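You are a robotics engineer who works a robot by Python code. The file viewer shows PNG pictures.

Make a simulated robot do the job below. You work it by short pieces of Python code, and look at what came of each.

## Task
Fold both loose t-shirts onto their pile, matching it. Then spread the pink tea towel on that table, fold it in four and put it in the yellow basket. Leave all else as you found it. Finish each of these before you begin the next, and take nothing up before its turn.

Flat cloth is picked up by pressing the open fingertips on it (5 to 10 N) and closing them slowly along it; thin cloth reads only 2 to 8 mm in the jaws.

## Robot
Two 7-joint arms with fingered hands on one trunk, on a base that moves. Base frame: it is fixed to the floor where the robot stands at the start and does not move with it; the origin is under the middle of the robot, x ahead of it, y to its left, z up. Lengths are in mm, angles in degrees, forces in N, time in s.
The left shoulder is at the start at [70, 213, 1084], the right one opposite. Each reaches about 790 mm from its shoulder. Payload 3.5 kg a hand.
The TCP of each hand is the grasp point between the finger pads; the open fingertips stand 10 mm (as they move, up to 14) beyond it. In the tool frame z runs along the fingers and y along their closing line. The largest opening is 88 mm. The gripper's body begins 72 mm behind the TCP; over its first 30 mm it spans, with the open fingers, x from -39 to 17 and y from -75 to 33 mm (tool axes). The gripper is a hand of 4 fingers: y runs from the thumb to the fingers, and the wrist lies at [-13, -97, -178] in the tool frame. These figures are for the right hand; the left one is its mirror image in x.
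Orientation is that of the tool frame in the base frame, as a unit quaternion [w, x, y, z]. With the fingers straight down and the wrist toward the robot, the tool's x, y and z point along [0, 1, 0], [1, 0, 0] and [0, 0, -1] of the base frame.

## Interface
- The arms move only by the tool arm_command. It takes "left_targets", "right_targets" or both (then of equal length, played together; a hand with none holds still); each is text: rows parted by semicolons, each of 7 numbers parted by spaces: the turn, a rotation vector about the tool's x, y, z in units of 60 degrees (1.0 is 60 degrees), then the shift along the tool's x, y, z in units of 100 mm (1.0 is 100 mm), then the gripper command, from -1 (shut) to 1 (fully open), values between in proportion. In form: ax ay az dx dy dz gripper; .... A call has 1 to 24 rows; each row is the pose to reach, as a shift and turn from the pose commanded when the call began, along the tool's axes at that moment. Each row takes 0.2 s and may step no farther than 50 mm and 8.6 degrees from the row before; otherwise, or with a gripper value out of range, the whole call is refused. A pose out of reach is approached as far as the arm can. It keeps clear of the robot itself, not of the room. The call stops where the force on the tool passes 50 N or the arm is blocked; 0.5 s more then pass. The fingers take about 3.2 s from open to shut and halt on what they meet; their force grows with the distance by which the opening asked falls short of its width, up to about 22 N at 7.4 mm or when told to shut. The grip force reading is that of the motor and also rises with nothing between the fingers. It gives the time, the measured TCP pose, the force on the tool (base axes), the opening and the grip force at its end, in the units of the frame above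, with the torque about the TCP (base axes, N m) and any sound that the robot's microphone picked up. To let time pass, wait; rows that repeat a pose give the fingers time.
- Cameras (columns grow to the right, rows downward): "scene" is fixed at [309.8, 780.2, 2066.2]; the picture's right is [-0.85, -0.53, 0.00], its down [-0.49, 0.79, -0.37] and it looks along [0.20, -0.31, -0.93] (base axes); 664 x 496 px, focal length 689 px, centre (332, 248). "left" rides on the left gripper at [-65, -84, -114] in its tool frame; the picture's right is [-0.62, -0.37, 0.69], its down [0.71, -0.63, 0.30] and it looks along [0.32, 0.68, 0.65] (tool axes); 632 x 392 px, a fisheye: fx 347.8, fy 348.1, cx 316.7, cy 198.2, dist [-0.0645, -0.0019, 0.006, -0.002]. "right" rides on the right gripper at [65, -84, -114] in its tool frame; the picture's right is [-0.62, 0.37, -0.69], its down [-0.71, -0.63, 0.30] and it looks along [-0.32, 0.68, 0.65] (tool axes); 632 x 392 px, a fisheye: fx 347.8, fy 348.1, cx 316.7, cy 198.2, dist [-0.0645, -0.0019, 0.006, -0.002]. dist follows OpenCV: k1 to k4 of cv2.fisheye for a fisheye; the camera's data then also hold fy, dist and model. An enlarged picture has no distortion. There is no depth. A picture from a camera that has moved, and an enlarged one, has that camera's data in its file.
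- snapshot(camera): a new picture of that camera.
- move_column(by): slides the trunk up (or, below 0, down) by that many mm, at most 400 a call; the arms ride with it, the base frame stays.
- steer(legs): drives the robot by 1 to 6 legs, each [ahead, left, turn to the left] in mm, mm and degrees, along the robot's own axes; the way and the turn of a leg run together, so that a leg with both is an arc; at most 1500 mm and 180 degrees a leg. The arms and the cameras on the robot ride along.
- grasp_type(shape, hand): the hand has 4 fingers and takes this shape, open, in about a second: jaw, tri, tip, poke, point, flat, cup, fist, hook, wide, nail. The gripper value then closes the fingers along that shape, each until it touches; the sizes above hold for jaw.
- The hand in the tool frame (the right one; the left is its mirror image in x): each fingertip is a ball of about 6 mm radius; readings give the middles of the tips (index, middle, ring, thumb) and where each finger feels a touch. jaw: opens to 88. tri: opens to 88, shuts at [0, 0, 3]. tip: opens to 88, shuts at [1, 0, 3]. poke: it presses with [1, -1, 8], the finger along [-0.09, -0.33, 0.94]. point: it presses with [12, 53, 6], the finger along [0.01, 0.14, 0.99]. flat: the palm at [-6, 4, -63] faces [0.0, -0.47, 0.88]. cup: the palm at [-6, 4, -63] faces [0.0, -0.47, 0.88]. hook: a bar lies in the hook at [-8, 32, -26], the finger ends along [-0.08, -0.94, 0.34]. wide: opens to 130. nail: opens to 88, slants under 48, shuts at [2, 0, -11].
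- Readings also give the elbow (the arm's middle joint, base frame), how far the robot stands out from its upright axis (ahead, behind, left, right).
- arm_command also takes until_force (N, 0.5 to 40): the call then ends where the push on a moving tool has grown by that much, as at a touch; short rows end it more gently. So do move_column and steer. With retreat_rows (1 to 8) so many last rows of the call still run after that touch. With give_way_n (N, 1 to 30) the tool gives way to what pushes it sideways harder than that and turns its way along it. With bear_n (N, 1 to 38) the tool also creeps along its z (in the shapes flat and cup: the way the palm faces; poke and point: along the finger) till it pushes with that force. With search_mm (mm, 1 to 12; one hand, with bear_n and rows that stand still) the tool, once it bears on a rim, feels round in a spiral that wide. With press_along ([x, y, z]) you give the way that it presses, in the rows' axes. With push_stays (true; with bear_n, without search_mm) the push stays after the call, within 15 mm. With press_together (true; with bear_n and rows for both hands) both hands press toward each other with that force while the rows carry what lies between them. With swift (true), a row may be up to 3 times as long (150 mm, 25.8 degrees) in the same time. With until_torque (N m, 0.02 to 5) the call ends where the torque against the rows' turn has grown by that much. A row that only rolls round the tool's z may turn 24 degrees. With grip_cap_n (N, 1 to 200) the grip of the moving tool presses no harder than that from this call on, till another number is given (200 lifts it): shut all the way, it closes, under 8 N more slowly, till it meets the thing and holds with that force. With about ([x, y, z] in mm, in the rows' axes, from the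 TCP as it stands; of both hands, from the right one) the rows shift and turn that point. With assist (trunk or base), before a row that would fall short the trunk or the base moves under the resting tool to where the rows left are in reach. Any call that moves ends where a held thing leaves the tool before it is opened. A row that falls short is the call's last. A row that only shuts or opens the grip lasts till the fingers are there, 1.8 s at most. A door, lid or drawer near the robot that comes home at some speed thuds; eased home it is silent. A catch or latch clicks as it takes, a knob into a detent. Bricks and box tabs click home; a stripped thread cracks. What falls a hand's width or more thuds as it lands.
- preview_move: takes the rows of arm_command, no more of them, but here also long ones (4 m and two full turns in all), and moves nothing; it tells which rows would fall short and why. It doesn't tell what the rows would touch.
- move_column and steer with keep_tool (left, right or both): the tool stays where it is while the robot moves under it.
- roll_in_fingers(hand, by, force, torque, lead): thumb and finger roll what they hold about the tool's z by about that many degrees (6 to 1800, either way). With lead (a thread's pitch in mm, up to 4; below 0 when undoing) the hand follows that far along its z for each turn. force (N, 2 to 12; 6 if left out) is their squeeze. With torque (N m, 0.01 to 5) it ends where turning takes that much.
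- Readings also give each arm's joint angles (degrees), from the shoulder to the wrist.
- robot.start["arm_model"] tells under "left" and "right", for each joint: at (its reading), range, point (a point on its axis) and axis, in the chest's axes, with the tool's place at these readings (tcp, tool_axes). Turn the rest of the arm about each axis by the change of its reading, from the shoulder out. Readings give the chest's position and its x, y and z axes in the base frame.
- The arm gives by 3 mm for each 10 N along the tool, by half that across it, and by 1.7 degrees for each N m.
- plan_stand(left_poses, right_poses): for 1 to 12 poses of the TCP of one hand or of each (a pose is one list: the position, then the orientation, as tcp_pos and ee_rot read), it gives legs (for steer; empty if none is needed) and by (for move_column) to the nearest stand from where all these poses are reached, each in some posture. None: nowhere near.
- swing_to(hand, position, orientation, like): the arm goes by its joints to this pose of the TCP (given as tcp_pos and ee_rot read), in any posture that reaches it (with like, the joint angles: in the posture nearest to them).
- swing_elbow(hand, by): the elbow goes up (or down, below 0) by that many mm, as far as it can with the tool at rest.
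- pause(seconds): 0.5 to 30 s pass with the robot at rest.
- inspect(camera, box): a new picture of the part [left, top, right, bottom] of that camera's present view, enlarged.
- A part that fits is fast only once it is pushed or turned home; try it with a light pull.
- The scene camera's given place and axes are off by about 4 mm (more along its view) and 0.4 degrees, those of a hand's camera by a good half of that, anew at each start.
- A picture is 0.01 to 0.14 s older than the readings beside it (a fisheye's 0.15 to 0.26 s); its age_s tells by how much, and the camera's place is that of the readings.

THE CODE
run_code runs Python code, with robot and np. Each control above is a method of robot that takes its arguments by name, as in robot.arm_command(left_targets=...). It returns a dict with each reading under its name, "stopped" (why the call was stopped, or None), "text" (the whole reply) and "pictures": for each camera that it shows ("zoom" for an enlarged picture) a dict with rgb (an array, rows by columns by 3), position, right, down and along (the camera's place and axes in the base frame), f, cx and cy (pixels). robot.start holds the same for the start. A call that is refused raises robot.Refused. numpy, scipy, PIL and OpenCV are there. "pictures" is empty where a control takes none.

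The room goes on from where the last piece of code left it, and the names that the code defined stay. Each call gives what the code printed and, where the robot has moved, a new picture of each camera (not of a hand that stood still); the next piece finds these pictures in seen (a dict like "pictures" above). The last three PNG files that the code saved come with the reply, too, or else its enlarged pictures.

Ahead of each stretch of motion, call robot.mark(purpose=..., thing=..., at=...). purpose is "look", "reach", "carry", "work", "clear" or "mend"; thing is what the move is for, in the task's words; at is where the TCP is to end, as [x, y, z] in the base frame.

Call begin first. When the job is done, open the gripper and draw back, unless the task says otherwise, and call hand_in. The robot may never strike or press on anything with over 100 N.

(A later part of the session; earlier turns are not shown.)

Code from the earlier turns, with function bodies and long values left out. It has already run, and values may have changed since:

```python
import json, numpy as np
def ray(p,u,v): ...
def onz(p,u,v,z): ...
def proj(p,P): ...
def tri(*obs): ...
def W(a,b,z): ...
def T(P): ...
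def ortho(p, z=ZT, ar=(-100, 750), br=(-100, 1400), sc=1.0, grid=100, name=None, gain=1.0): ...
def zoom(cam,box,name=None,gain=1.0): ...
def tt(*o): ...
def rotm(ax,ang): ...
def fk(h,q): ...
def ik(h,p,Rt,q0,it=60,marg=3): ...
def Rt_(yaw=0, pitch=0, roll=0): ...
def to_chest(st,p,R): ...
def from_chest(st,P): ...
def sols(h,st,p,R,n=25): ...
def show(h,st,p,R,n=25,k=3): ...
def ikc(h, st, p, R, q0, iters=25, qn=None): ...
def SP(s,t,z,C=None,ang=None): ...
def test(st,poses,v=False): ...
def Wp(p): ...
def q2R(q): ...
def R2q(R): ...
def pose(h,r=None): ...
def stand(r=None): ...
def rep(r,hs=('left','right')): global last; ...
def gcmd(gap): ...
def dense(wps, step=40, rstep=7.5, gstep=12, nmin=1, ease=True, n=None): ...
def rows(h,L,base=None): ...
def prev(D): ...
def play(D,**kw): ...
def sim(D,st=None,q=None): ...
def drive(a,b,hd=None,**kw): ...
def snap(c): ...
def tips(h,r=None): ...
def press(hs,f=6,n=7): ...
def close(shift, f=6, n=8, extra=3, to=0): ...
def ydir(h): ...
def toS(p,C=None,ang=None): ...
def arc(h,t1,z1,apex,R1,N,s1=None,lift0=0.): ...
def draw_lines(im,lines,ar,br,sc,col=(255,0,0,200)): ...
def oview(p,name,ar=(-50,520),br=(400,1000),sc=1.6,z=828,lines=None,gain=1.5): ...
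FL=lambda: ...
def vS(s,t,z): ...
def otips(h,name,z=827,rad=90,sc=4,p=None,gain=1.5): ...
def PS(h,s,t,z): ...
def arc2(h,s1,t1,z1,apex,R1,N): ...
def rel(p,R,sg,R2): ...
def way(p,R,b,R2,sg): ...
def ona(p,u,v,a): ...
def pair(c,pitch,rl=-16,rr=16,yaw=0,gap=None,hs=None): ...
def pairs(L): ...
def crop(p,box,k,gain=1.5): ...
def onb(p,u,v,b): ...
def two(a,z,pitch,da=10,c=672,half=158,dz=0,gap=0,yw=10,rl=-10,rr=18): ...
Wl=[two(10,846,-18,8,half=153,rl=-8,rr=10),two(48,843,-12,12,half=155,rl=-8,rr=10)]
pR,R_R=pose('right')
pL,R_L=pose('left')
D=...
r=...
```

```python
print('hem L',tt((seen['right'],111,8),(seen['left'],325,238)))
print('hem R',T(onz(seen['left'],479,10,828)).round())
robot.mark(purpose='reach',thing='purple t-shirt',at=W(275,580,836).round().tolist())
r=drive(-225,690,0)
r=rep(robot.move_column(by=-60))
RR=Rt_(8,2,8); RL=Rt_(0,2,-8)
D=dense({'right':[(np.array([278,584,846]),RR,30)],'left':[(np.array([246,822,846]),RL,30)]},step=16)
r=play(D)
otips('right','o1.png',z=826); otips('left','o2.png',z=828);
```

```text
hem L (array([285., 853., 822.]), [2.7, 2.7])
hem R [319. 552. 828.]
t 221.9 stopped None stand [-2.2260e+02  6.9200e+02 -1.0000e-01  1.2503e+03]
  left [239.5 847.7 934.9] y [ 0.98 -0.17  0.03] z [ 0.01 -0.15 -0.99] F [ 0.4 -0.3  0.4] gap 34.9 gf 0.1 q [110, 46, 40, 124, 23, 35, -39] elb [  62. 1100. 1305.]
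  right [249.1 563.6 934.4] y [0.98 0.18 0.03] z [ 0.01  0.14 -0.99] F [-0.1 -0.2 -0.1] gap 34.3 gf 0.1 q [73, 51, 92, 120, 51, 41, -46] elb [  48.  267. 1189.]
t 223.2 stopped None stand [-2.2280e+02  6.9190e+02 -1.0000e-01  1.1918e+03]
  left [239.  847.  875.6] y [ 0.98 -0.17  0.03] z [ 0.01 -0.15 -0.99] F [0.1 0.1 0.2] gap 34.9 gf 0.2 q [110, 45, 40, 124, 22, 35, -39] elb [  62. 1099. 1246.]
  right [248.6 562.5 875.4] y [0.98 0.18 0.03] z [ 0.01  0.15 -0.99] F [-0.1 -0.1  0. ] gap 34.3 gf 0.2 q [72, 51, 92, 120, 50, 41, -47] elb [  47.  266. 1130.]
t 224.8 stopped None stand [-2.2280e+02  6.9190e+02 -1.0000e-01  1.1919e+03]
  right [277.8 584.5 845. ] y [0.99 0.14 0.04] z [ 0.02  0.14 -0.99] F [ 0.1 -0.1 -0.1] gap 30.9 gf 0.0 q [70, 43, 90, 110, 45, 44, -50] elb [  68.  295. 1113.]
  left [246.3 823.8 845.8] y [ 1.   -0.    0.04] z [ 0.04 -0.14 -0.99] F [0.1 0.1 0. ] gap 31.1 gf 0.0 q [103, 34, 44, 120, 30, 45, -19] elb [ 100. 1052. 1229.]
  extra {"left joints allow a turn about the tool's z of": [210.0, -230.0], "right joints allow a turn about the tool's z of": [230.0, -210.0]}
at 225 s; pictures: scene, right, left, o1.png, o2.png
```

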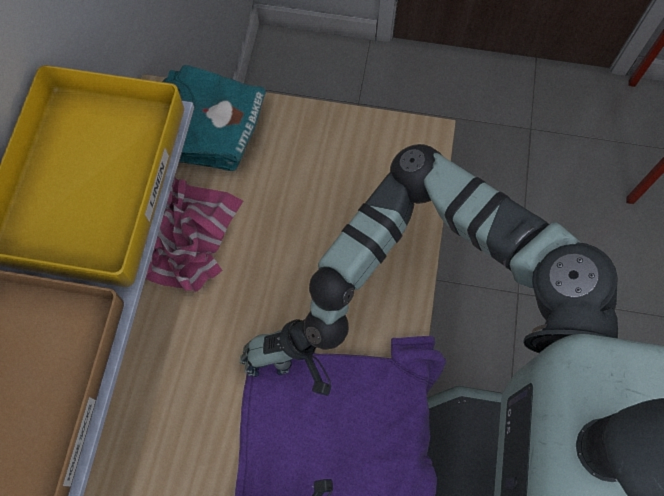

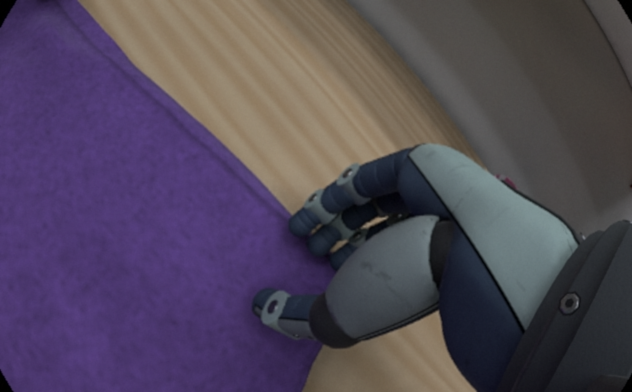

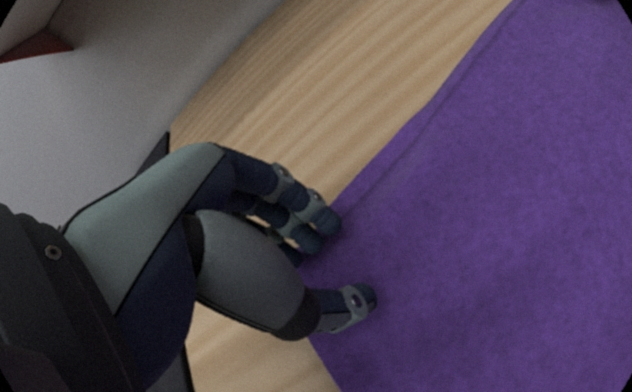

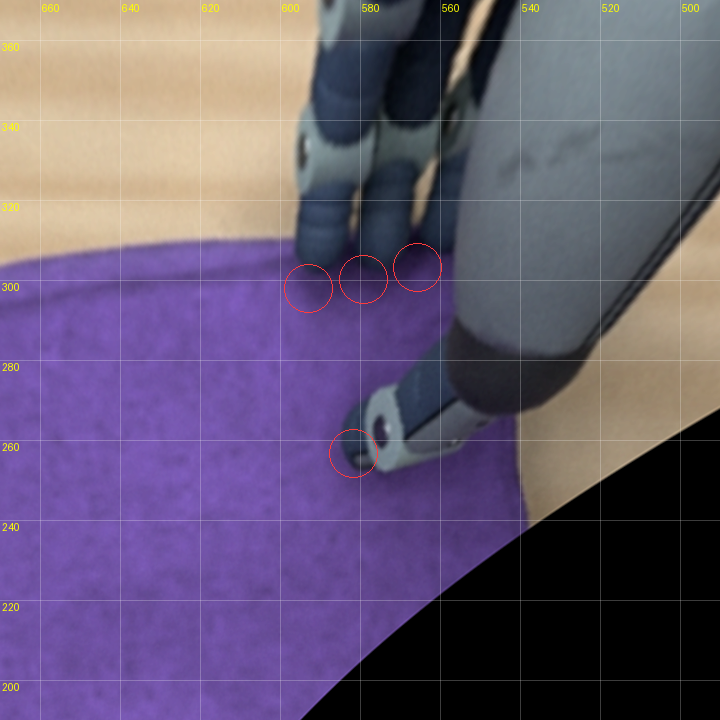

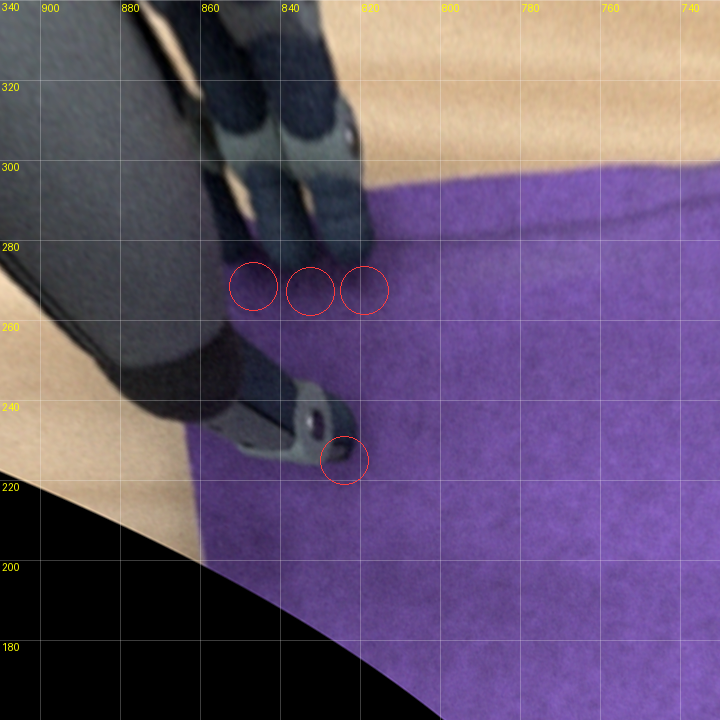

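```python
robot.mark(purpose='work',thing='purple t-shirt',at=W(405,560,834).round().tolist())
r=press(['left','right'],n=8,f=5)
pR,_=pose('right'); pL,_=pose('left')
D=dense({'right':[(np.array([406,560,pR[2]]),Rt_(2,2,8),30)],'left':[(np.array([402,805,pL[2]]),Rt_(-6,2,-8),30)]},step=12)
r=play(D,bear_n=5)
oview(snap('scene'),'o1.png',br=(380,880),ar=(-100,520),z=830,sc=1.6)
```

```text
t 226.9 stopped None stand [-2.228e+02  6.919e+02 -1.000e-01  1.192e+03]
  left [246.9 821.2 832.7] y [ 1.   -0.    0.04] z [ 0.04 -0.14 -0.99] F [0.2 0.7 4.1] gap 31.3 gf 0.1 q [101, 33, 43, 118, 28, 45, -21] elb [ 105. 1047. 1220.]
  right [278.2 586.6 831.5] y [0.99 0.14 0.04] z [ 0.02  0.14 -0.99] F [-0.8 -1.2  4.9] gap 30.9 gf 0.0 q [69, 43, 88, 108, 41, 44, -53] elb [  68.  299. 1107.]
  extra {'left_mean force': [0.12, 0.32, 1.07], 'right_mean force': [0.03, -0.4, 1.2], "left joints allow a turn about the tool's z of": [210.0, -230.0], "right joints allow a turn about the tool's z of": [30.0, -210.0]}
t 230.2 stopped None stand [-2.2280e+02  6.9190e+02 -1.0000e-01  1.1919e+03]
  right [405.9 561.  832.6] y [1.   0.04 0.04] z [ 0.03  0.15 -0.99] F [-2.   0.1  6.5] gap 30.3 gf 0.0 q [74, 31, 87, 75, 37, 27, -59] elb [ 105.  349. 1119.]
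  left [402.4 806.  835.2] y [ 0.99 -0.1   0.04] z [ 0.03 -0.14 -0.99] F [-1.3  0.6  3.9] gap 30.8 gf 0.0 q [97, 20, 44, 78, 20, 14, -32] elb [ 131.  985. 1205.]
  extra {"left joints allow a turn about the tool's z of": [70.0, -60.0], "right joints allow a turn about the tool's z of": [90.0, -80.0]}
at 230 s; pictures: scene, right, left, o1.png
```

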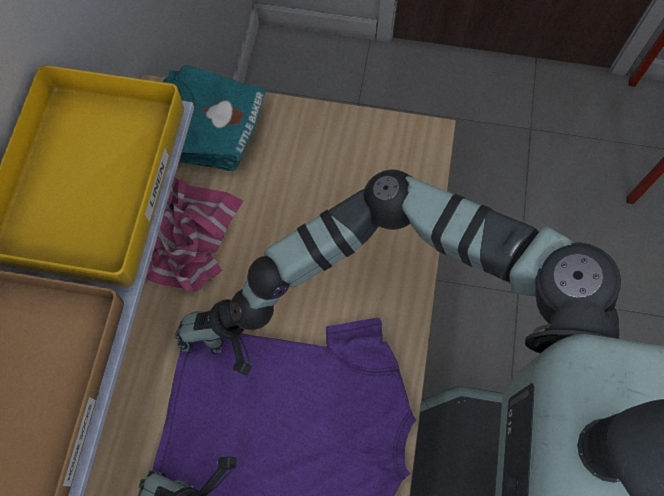

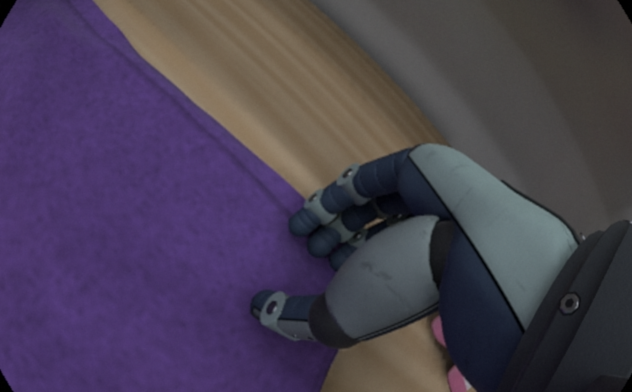

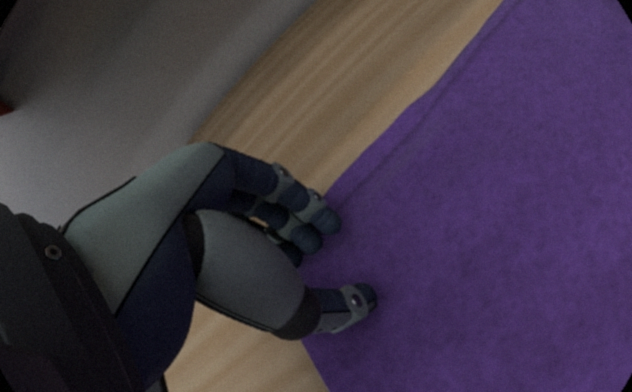

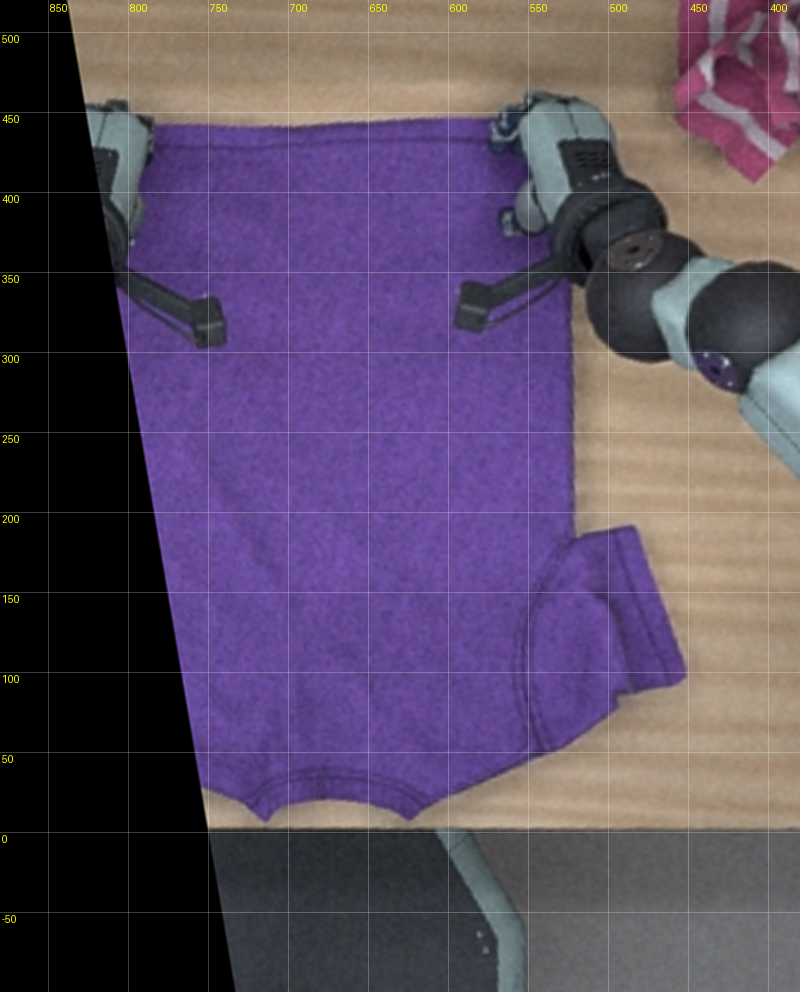

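```python
def rel_to(stF,p,R):
    # pose given for the final stand stF, expressed where it is at the present stand
    st=stand(); pc,Rc_=to_chest(stF,p,R); Rz=rotm([0,0,1],np.radians(st[2])); return Rz@pc+np.array([st[0],st[1],st[3]]),Rz@Rc_
stF=(-207,768,-20,1095)
pr,RRp=rel_to(stF,[105,475,935],Rt_(82,2)); pl,RLp=rel_to(stF,[365,580,925],Rt_(-78,2,3))
print(pr.round(),pl.round())
pR,R_R=pose('right'); pL,R_L=pose('left')
robot.mark(purpose='reach',thing='purple t-shirt',at=W(103,480,835).round().tolist())
D=dense({'right':[(pR+[-4,0,35],R_R,32),(np.array([300,545,945]),Rt_(40,2,4),36),(pr,RRp,36)],'left':[(pL+[-4,0,35],R_L,32),(np.array([385,770,945]),Rt_(-28,2,-3),36),(pl,RLp,36)]},step=34)
r=prev(D)
if 'every row is in reach' in r['text']:
    r=play(D)
    oview(snap('right'),'o1.png',br=(400,1000),ar=(-30,520),z=826,sc=1.5)
```

```text
[ 170.  522. 1032.] [ 379.  709. 1022.]
preview N 15 : every row is in reach
left fingertips at the last pose, as now bent (base frame): [[597.0, 768.0, 1018.0], [605.0, 779.0, 1019.0], [613.0, 790.0, 1022.0], [565.0, 797.0, 1018.0]]
right fingertips at the last pose, as now bent (base frame): [[445.0, 547.0, 1027.0], [457.0, 555.0, 1027.0], [468.0, 564.0, 1030.0], [474.0, 514.0, 1026.0]]
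t 234.4 stopped None stand [-2.2280e+02  6.9190e+02 -1.0000e-01  1.1895e+03]
  right [ 171.3  522.7 1029.2] y [-0.21  0.98  0.03] z [-0.02  0.03 -1.  ] F [-0.1  0.  -0.4] gap 34.2 gf 0.1 q [103, 59, 91, 113, 67, -37, -125] elb [  21.  240. 1229.]
  left [ 379.5  709.1 1020.5] y [ 0.52 -0.85  0.03] z [ 0.05 -0.   -1.  ] F [0.1 0.5 0.2] gap 35.9 gf 0.1 q [120, 14, 45, 79, 17, -22, -66] elb [ 110.  957. 1318.]
  extra {"left joints allow a turn about the tool's z of": [60.0, -100.0], "right joints allow a turn about the tool's z of": [80.0, -30.0]}
at 234 s; pictures: scene, right, left, o1.png
```

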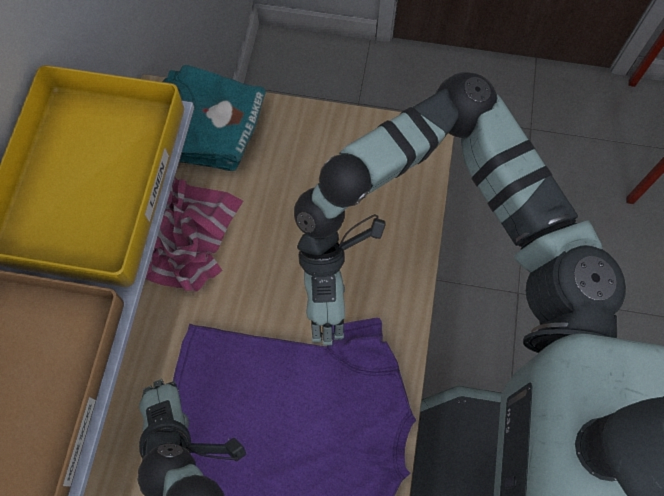

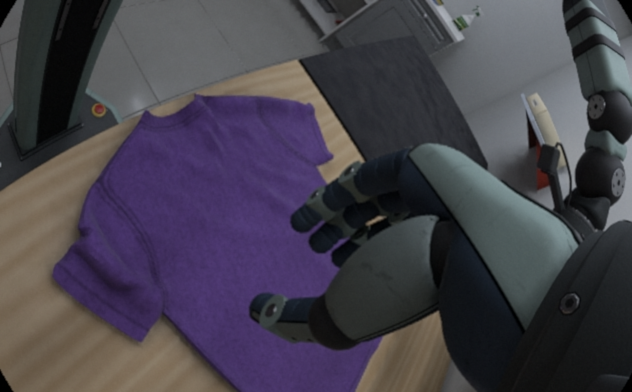

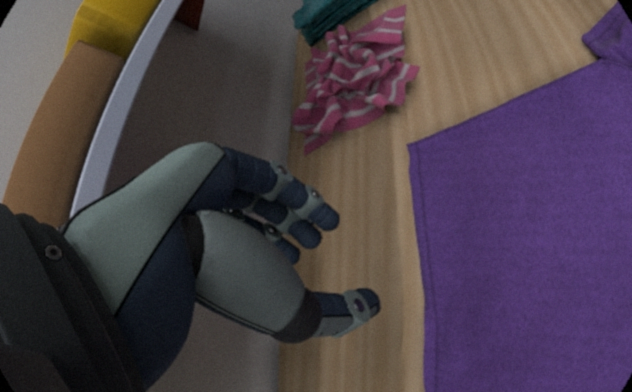

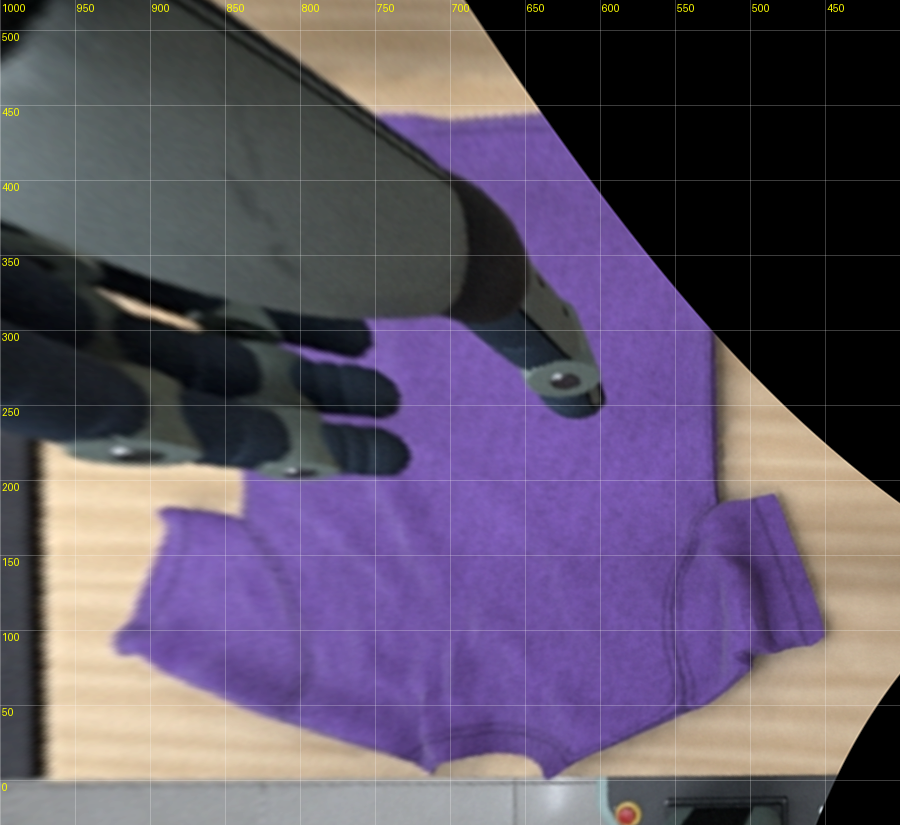

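```python
robot.mark(purpose='reach',thing='purple t-shirt',at=W(125,478,835).round().tolist())
RR=Rt_(92,2,0); RL=Rt_(-85,2,0)
D=dense({'right':[(np.array([140,492,930]),Rt_(96,2,0),24),(np.array([118,480,850]),RR,18)],'left':[(np.array([220,850,960]),Rt_(-72,2,0),26),(np.array([112,893,850]),RL,18)]},step=32)
r=prev(D)
if 'every row is in reach' in r['text']:
    r=play(D)
    otips('right','o1.png',z=827); otips('left','o2.png',z=829);
```

```text
preview N 12 : every row is in reach
left fingertips at the last pose, as now bent (base frame): [[272.0, 829.0, 847.0], [285.0, 834.0, 847.0], [297.0, 841.0, 850.0], [254.0, 873.0, 846.0]]
right fingertips at the last pose, as now bent (base frame): [[414.0, 493.0, 848.0], [427.0, 499.0, 848.0], [440.0, 504.0, 851.0], [439.0, 451.0, 846.0]]
t 237.9 stopped None stand [-2.2280e+02  6.9190e+02 -1.0000e-01  1.1901e+03]
  right [118.1 480.9 850.1] y [-0.03  1.    0.04] z [-0.    0.04 -1.  ] F [0.1 0.1 0. ] gap 19.6 gf 0.0 q [79, 72, 79, 119, 46, -15, -137] elb [ -39.  204. 1162.]
  left [112.5 892.1 849.4] y [ 0.09 -1.    0.04] z [ 0.01 -0.04 -1.  ] F [ 0.1 -0.3  0.3] gap 18.9 gf 0.0 q [122, 56, 15, 124, 8, -12, -122] elb [   6. 1145. 1256.]
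  extra {"left joints allow a turn about the tool's z of": [100.0, -70.0], "right joints allow a turn about the tool's z of": [80.0, -40.0]}
at 238 s; pictures: scene, right, left, o1.png, o2.png
```

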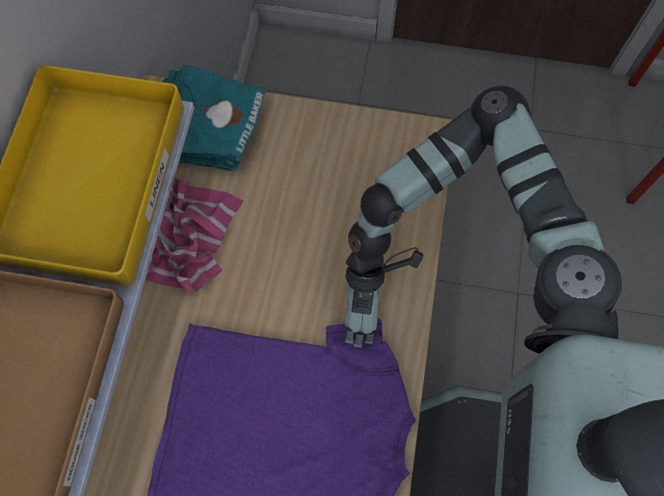

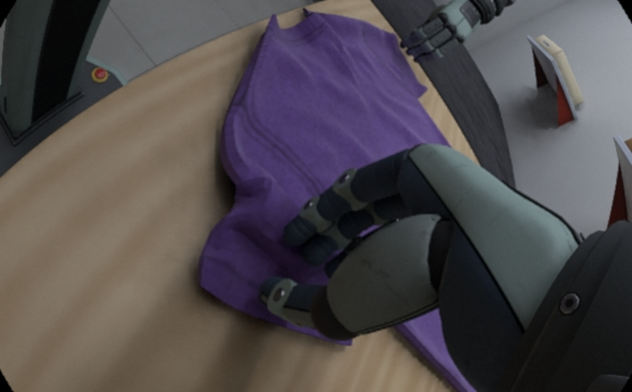

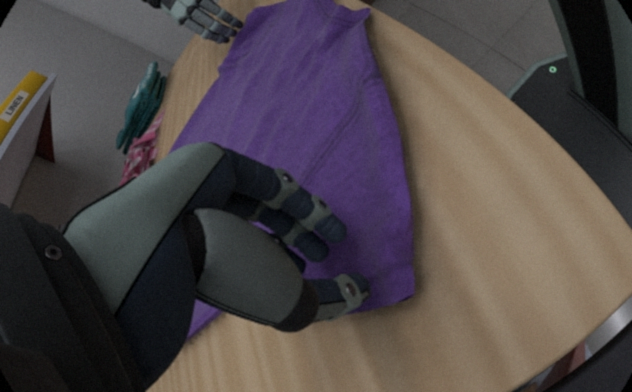

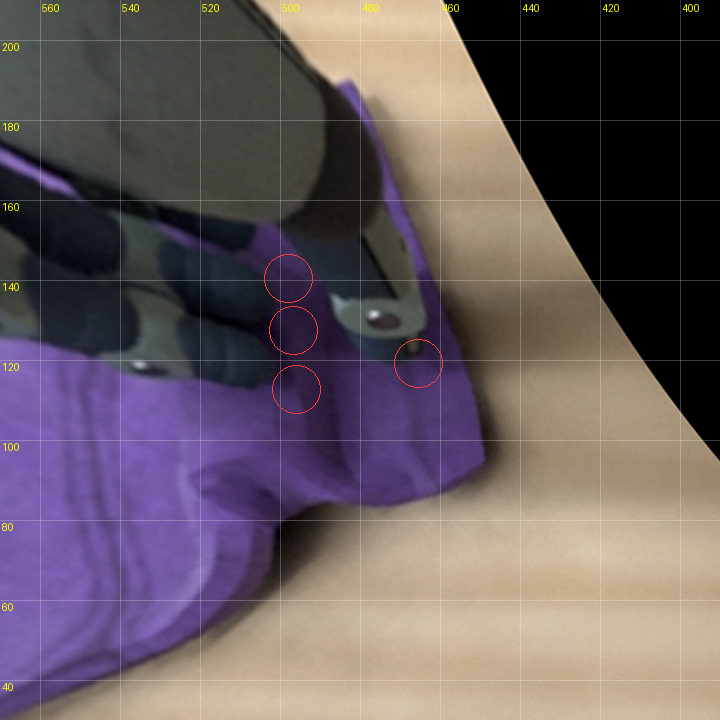

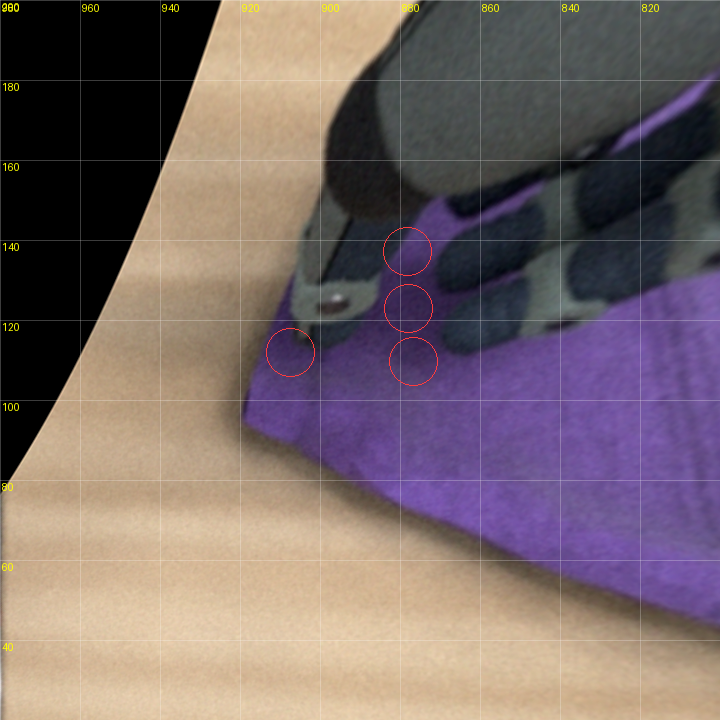

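```python
D=dense({'right':[(np.array([110,466,842]),RR,18)],'left':[(np.array([108,892,842]),RL,18)]},step=10)
r=play(D)
robot.mark(purpose='work',thing='purple t-shirt',at=W(108,440,833).round().tolist())
r=press(['left','right'],n=7,f=4)
pR,_=pose('right'); pL,_=pose('left')
D=dense({'right':[(pR+[0,-29,0],RR,18)],'left':[(pL+[2,11,0],RL,18)]},step=6)
r=play(D,bear_n=4)
oview(snap('scene'),'o1.png',br=(380,880),ar=(-50,520),z=828,sc=1.6)
```

```text
t 238.8 stopped None stand [-2.2280e+02  6.9190e+02 -1.0000e-01  1.1901e+03]
  right [110.1 466.3 841.8] y [-0.03  1.    0.04] z [ 0.    0.04 -1.  ] F [-0.   0.2 -0.2] gap 19.6 gf 0.1 q [78, 75, 77, 118, 45, -16, -140] elb [ -51.  201. 1162.]
  left [107.9 892.  841.7] y [ 0.09 -1.    0.03] z [ 0.01 -0.03 -1.  ] F [ 0.3  0.2 -0.1] gap 18.9 gf 0.0 q [120, 56, 15, 124, 7, -11, -123] elb [   8. 1145. 1251.]
  extra {"left joints allow a turn about the tool's z of": [100.0, -80.0], "right joints allow a turn about the tool's z of": [90.0, -40.0]}
t 240.5 stopped None stand [-2.2280e+02  6.9190e+02 -1.0000e-01  1.1902e+03]
  left [108.1 891.8 833. ] y [ 0.09 -1.    0.03] z [ 0.01 -0.03 -1.  ] F [0.1 0.6 2.8] gap 18.9 gf 0.0 q [118, 56, 15, 123, 5, -11, -124] elb [  12. 1143. 1246.]
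  right [109.8 466.3 832.2] y [-0.03  1.    0.04] z [-0.    0.04 -1.  ] F [-0.   0.2  0.7] gap 19.6 gf 0.0 q [77, 74, 76, 117, 43, -16, -141] elb [ -48.  201. 1159.]
  extra {'left_mean force': [0.09, 0.15, 0.35], 'right_mean force': [0.09, 0.06, -0.06], "left joints allow a turn about the tool's z of": [100.0, -80.0], "right joints allow a turn about the tool's z of": [90.0, -40.0]}
t 242.2 stopped None stand [-2.2280e+02  6.9190e+02 -1.0000e-01  1.1899e+03]
  right [110.6 438.8 831.7] y [-0.04  1.    0.04] z [ 0.    0.04 -1.  ] F [0.4 1.8 4.6] gap 18.4 gf 0.0 q [78, 76, 75, 114, 45, -20, -145] elb [ -59.  197. 1163.]
  left [109.3 901.8 832.9] y [ 0.08 -1.    0.03] z [ 0.   -0.03 -1.  ] F [ 0.1 -1.7  5. ] gap 16.8 gf 0.1 q [119, 56, 14, 122, 6, -14, -125] elb [   9. 1144. 1247.]
  extra {"left joints allow a turn about the tool's z of": [100.0, -80.0], "right joints allow a turn about the tool's z of": [90.0, -30.0]}
at 242 s; pictures: scene, right, left, o1.png
```

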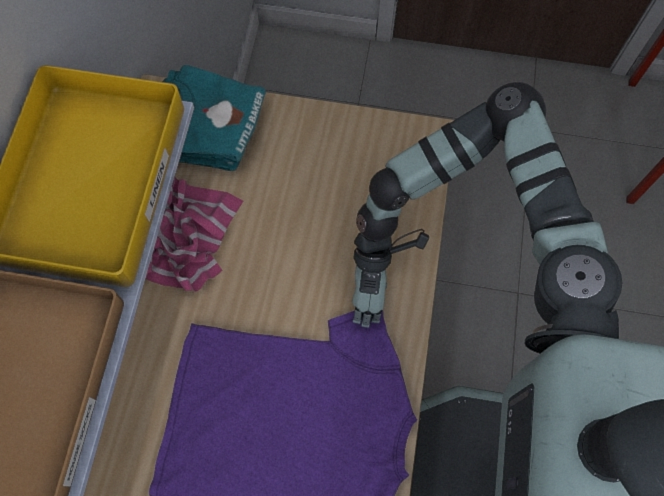

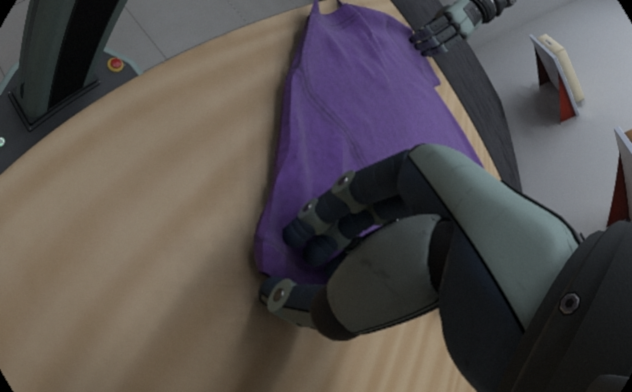

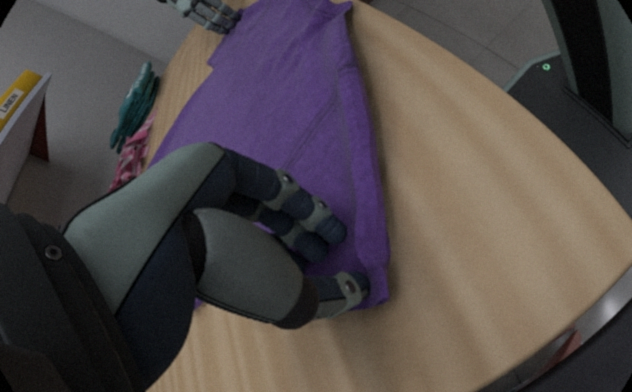

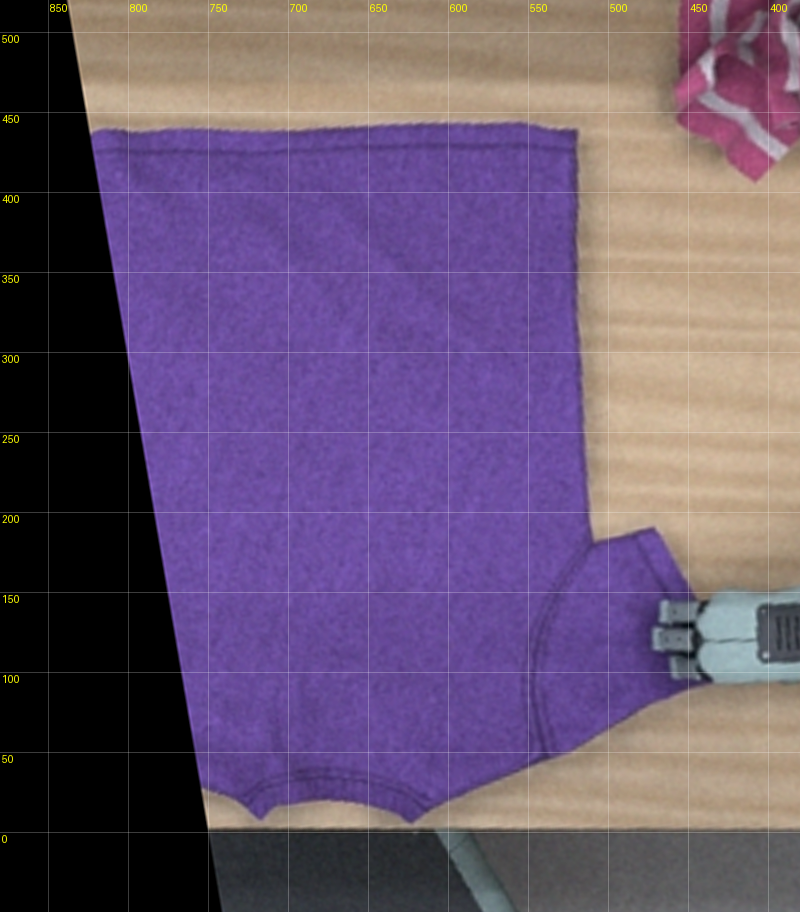

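```python
SC=np.array([5.,671.]); sang=1.5
stF=(-207,757,-20,1100)
pr,RRp=rel_to(stF,[103,452,905],Rt_(84,2)); pl,RLp=rel_to(stF,[375,570,915],Rt_(-78,2,3))
print(pr.round(),pl.round())
pR,R_R=pose('right'); pL,R_L=pose('left')
robot.mark(purpose='reach',thing='purple t-shirt',at=W(103,455,835).round().tolist())
D=dense({'right':[(pR+[0,0,35],R_R,22),(np.array([135,465,930]),Rt_(98,2,0),32),(pr,RRp,36)],'left':[(pL+[0,0,35],R_L,22),(np.array([220,820,945]),Rt_(-72,2,0),32),(pl,RLp,36)]},step=34)
r=prev(D)
if 'every row is in reach' in r['text']:
    r=play(D)
    oview(snap('right'),'o1.png',br=(400,1000),ar=(-30,520),z=826,sc=1.5,lines=FL())
    r=drive(*stF[:3])
    r=rep(robot.move_column(by=stF[3]-stand()[3]))
    otips('right','o2.png',z=826); otips('left','o3.png',z=828,rad=110);
```

```text
[172. 510. 995.] [ 388.  714. 1005.]
preview N 14 : every row is in reach
left fingertips at the last pose, as now bent (base frame): [[599.0, 782.0, 1000.0], [607.0, 793.0, 1001.0], [615.0, 804.0, 1005.0], [577.0, 804.0, 999.0]]
right fingertips at the last pose, as now bent (base frame): [[455.0, 529.0, 990.0], [466.0, 538.0, 990.0], [477.0, 547.0, 993.0], [476.0, 508.0, 990.0]]
t 246.5 stopped None stand [-2.2280e+02  6.9190e+02 -1.0000e-01  1.1899e+03]
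  right [172.2 509.2 992.3] y [-0.24  0.97  0.03] z [-0.02  0.03 -1.  ] F [-0.1 -0.1 -0.4] gap 36.0 gf 0.0 q [99, 60, 87, 111, 66, -35, -132] elb [  20.  237. 1217.]
  left [ 389.3  717.5 1003.1] y [ 0.53 -0.85  0.04] z [ 0.06 -0.   -1.  ] F [ 0.4 -0.2  0. ] gap 34.9 gf 0.1 q [118, 14, 43, 77, 14, -22, -66] elb [ 115.  956. 1307.]
  extra {"left joints allow a turn about the tool's z of": [50.0, -100.0], "right joints allow a turn about the tool's z of": [80.0, -30.0]}
t 248.2 stopped None stand [-208.5  753.6  -19.8 1190.1]
  left [ 377.1  570.9 1003. ] y [ 0.21 -0.98  0.03] z [ 0.06 -0.02 -1.  ] F [ 0.3  0.1 -0.1] gap 34.9 gf 0.1 q [118, 14, 43, 77, 14, -22, -66] elb [ 200.  889. 1307.]
  right [101.5 448.9 992.3] y [0.1  0.99 0.03] z [ 0.    0.03 -1.  ] F [-0.1 -0.2 -0.2] gap 36.0 gf 0.1 q [99, 60, 87, 112, 65, -35, -132] elb [-136.  245. 1217.]
t 249.8 stopped None stand [-208.5  753.9  -19.8 1099.5]
  left [377.3 572.5 913.7] y [ 0.21 -0.98  0.04] z [ 0.06 -0.03 -1.  ] F [-0.3 -0.1  0.3] gap 34.9 gf 0.0 q [118, 14, 43, 77, 14, -22, -66] elb [ 200.  890. 1217.]
  right [101.3 449.8 903.1] y [0.1  0.99 0.03] z [ 0.    0.03 -1.  ] F [-0.1  0.  -0.5] gap 36.0 gf 0.0 q [100, 60, 87, 112, 65, -35, -132] elb [-136.  245. 1127.]
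at 250 s; pictures: scene, right, left, o1.png, o2.png, o3.png
```

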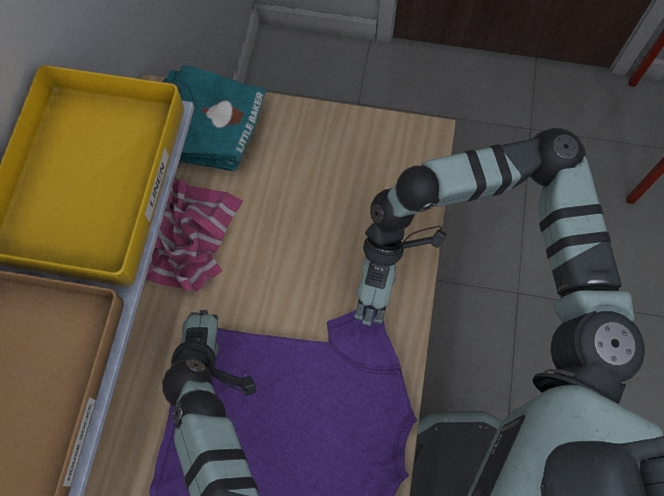

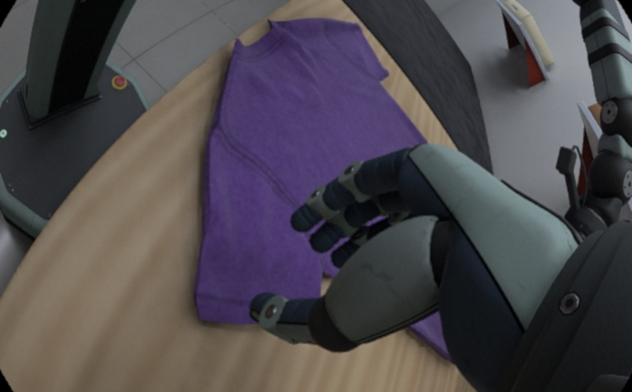

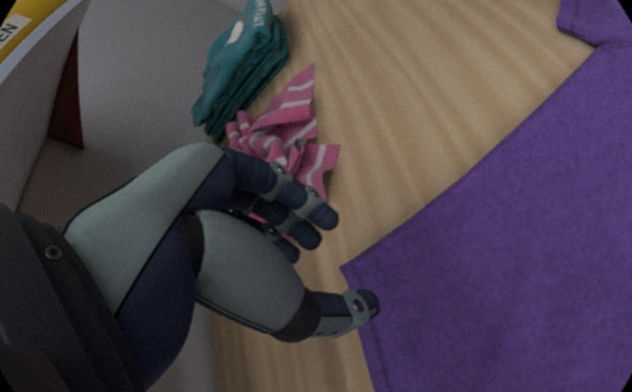

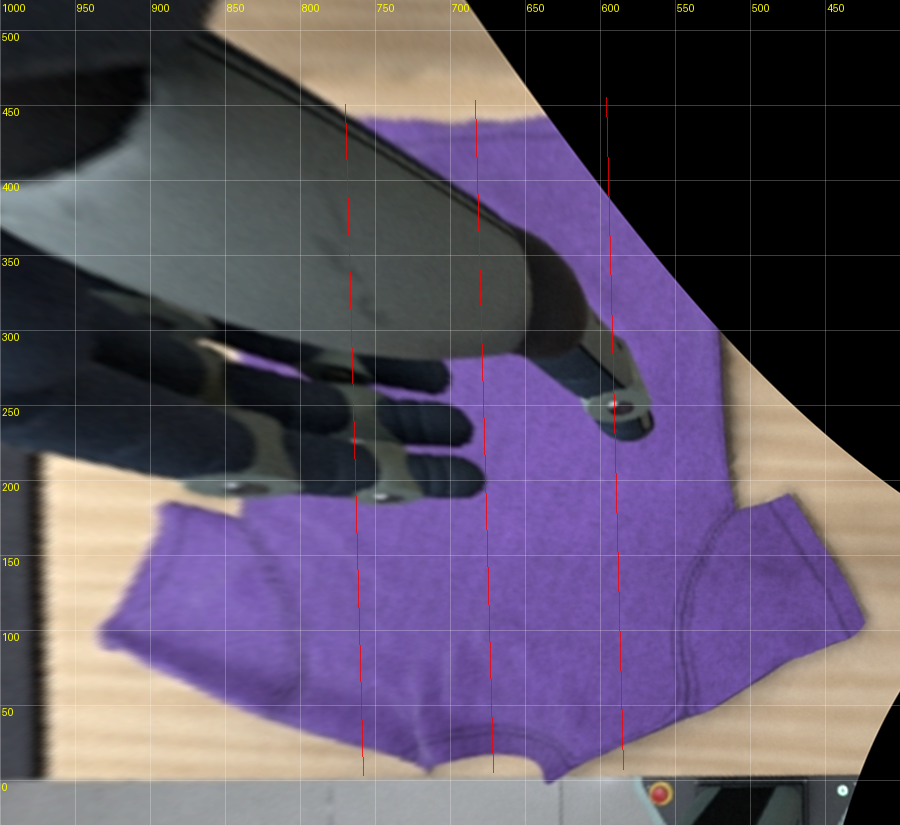

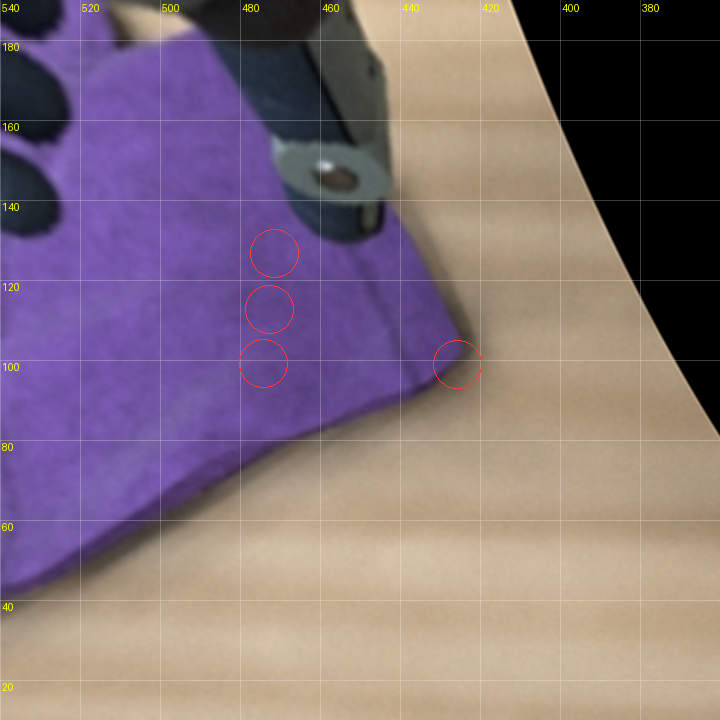

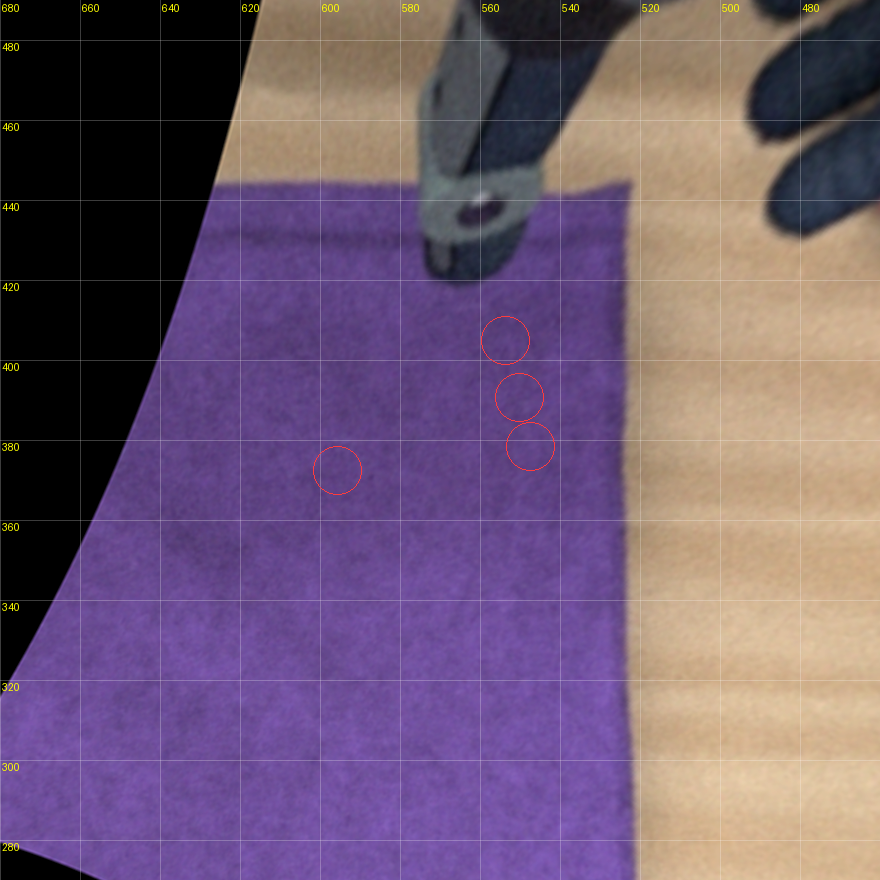

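```python
OFF={'right':np.array([0.,0,-2]),'left':np.array([2.,2,0])}
RR=Rt_(84,2); RL=Rt_(-82,2,2)
D=dense({'right':[(np.array([106,458,862]),RR,36),(np.array([106,458,841]),RR,36)],'left':[(np.array([412,550,864]),RL,36),(np.array([414,548,843]),RL,36)]},step=20)
r=play(D)
robot.mark(purpose='work',thing='purple t-shirt',at=Wp(pose('right')[0]).round().tolist())
r=press(['left','right'],n=6,f=7)
print(tips('right').round(1)); print(tips('left').round(1))
if not r['stopped']:
    r=close({'right':15*ydir('right'),'left':-19*ydir('left')},n=9,extra=4,f=7)
    print(r['left_fingertips'],r['right_fingertips'])
zoom('right',[190,170,400,380],'z0.png',1.6); zoom('left',[240,170,450,380],'z1.png',1.6);
oview(snap('scene'),'o1.png',br=(400,880),ar=(-30,520),z=828,sc=1.6,lines=FL())
for h in ('left','right'): print(h,toS(pose(h)[0]-OFF[h]))
```

```text
t 251.2 stopped None stand [-208.6  753.8  -19.8 1099.5]
  right [106.5 457.3 840.3] y [0.1  0.99 0.03] z [ 0.    0.03 -1.  ] F [-0.  -0.3 -0.1] gap 36.0 gf 0.0 q [93, 58, 82, 110, 58, -29, -135] elb [-124.  247. 1105.]
  left [414.1 546.9 842.5] y [ 0.14 -0.99  0.04] z [ 0.04 -0.03 -1.  ] F [0.3 0.2 0.4] gap 34.9 gf 0.0 q [102, 6, 40, 52, 7, -32, -71] elb [ 210.  840. 1140.]
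  extra {"left joints allow a turn about the tool's z of": [20.0, -90.0], "right joints allow a turn about the tool's z of": [90.0, -90.0]}
t 252.9 stopped None stand [-208.6  753.8  -19.8 1099.8]
  left [414.2 547.  835.9] y [ 0.14 -0.99  0.03] z [ 0.04 -0.03 -1.  ] F [-0.2  0.4  7.6] gap 36.0 gf 0.0 q [101, 5, 40, 51, 7, -32, -71] elb [ 209.  837. 1133.]
  right [106.3 458.9 833.2] y [0.1  0.99 0.03] z [ 0.    0.03 -1.  ] F [-0.5 -0.8  9.6] gap 35.9 gf 0.2 q [92, 58, 81, 109, 57, -28, -136] elb [-122.  247. 1102.]
  extra {'left_mean force': [0.09, 0.21, 4.01], 'right_mean force': [0.01, -0.54, 4.56], "left joints allow a turn about the tool's z of": [20.0, -90.0], "right joints allow a turn about the tool's z of": [90.0, -90.0]}
[[104.1 483.3 831.7]
 [117.4 481.9 830.5]
 [131.4 480.5 834.3]
 [104.  433.7 828.8]]
[[413.3 521.9 833.9]
 [425.7 523.8 833.6]
 [440.3 526.1 837.4]
 [410.3 571.3 833.5]]
t 255.9 stopped None stand [-208.5  753.9  -19.8 1099.7]
  right [107.  473.9 831.6] y [0.1  0.99 0.04] z [ 0.    0.04 -1.  ] F [-1.6 -0.7  7.8] gap 6.1 gf 22.0 q [91, 56, 82, 111, 55, -27, -134] elb [-117.  249. 1099.]
  left [411.6 564.3 833.8] y [ 0.14 -0.99  0.04] z [ 0.04 -0.04 -1.  ] F [ 0.9 -1.7  7.1] gap 5.3 gf 21.8 q [102, 9, 40, 57, 6, -29, -72] elb [ 214.  855. 1142.]
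  extra {'left_mean force': [1.33, -0.88, 7.69], 'left_touch': [[-10.7, 10.1, 10.2], None, None, None], 'right_mean force': [0.07, -1.38, 7.48], "left joints allow a turn about the tool's z of": [20.0, -100.0], "right joints allow a turn about the tool's z of": [90.0, -90.0]}
[[-7.8, 9.9, 3.1], [9.5, 6.1, 1.9], [23.0, 2.7, 1.1], [-2.9, -1.3, -1.5]] [[1.7, 10.3, 3.1], [-9.7, 6.7, 2.3], [-23.5, 2.8, 0.8], [-0.3, -0.6, -0.8]]
left [ 401.5984137  -119.26155967]
right [  96.76950883 -199.73622023]
at 256 s; pictures: scene, right, left, z0.png, z1.png, o1.png
```

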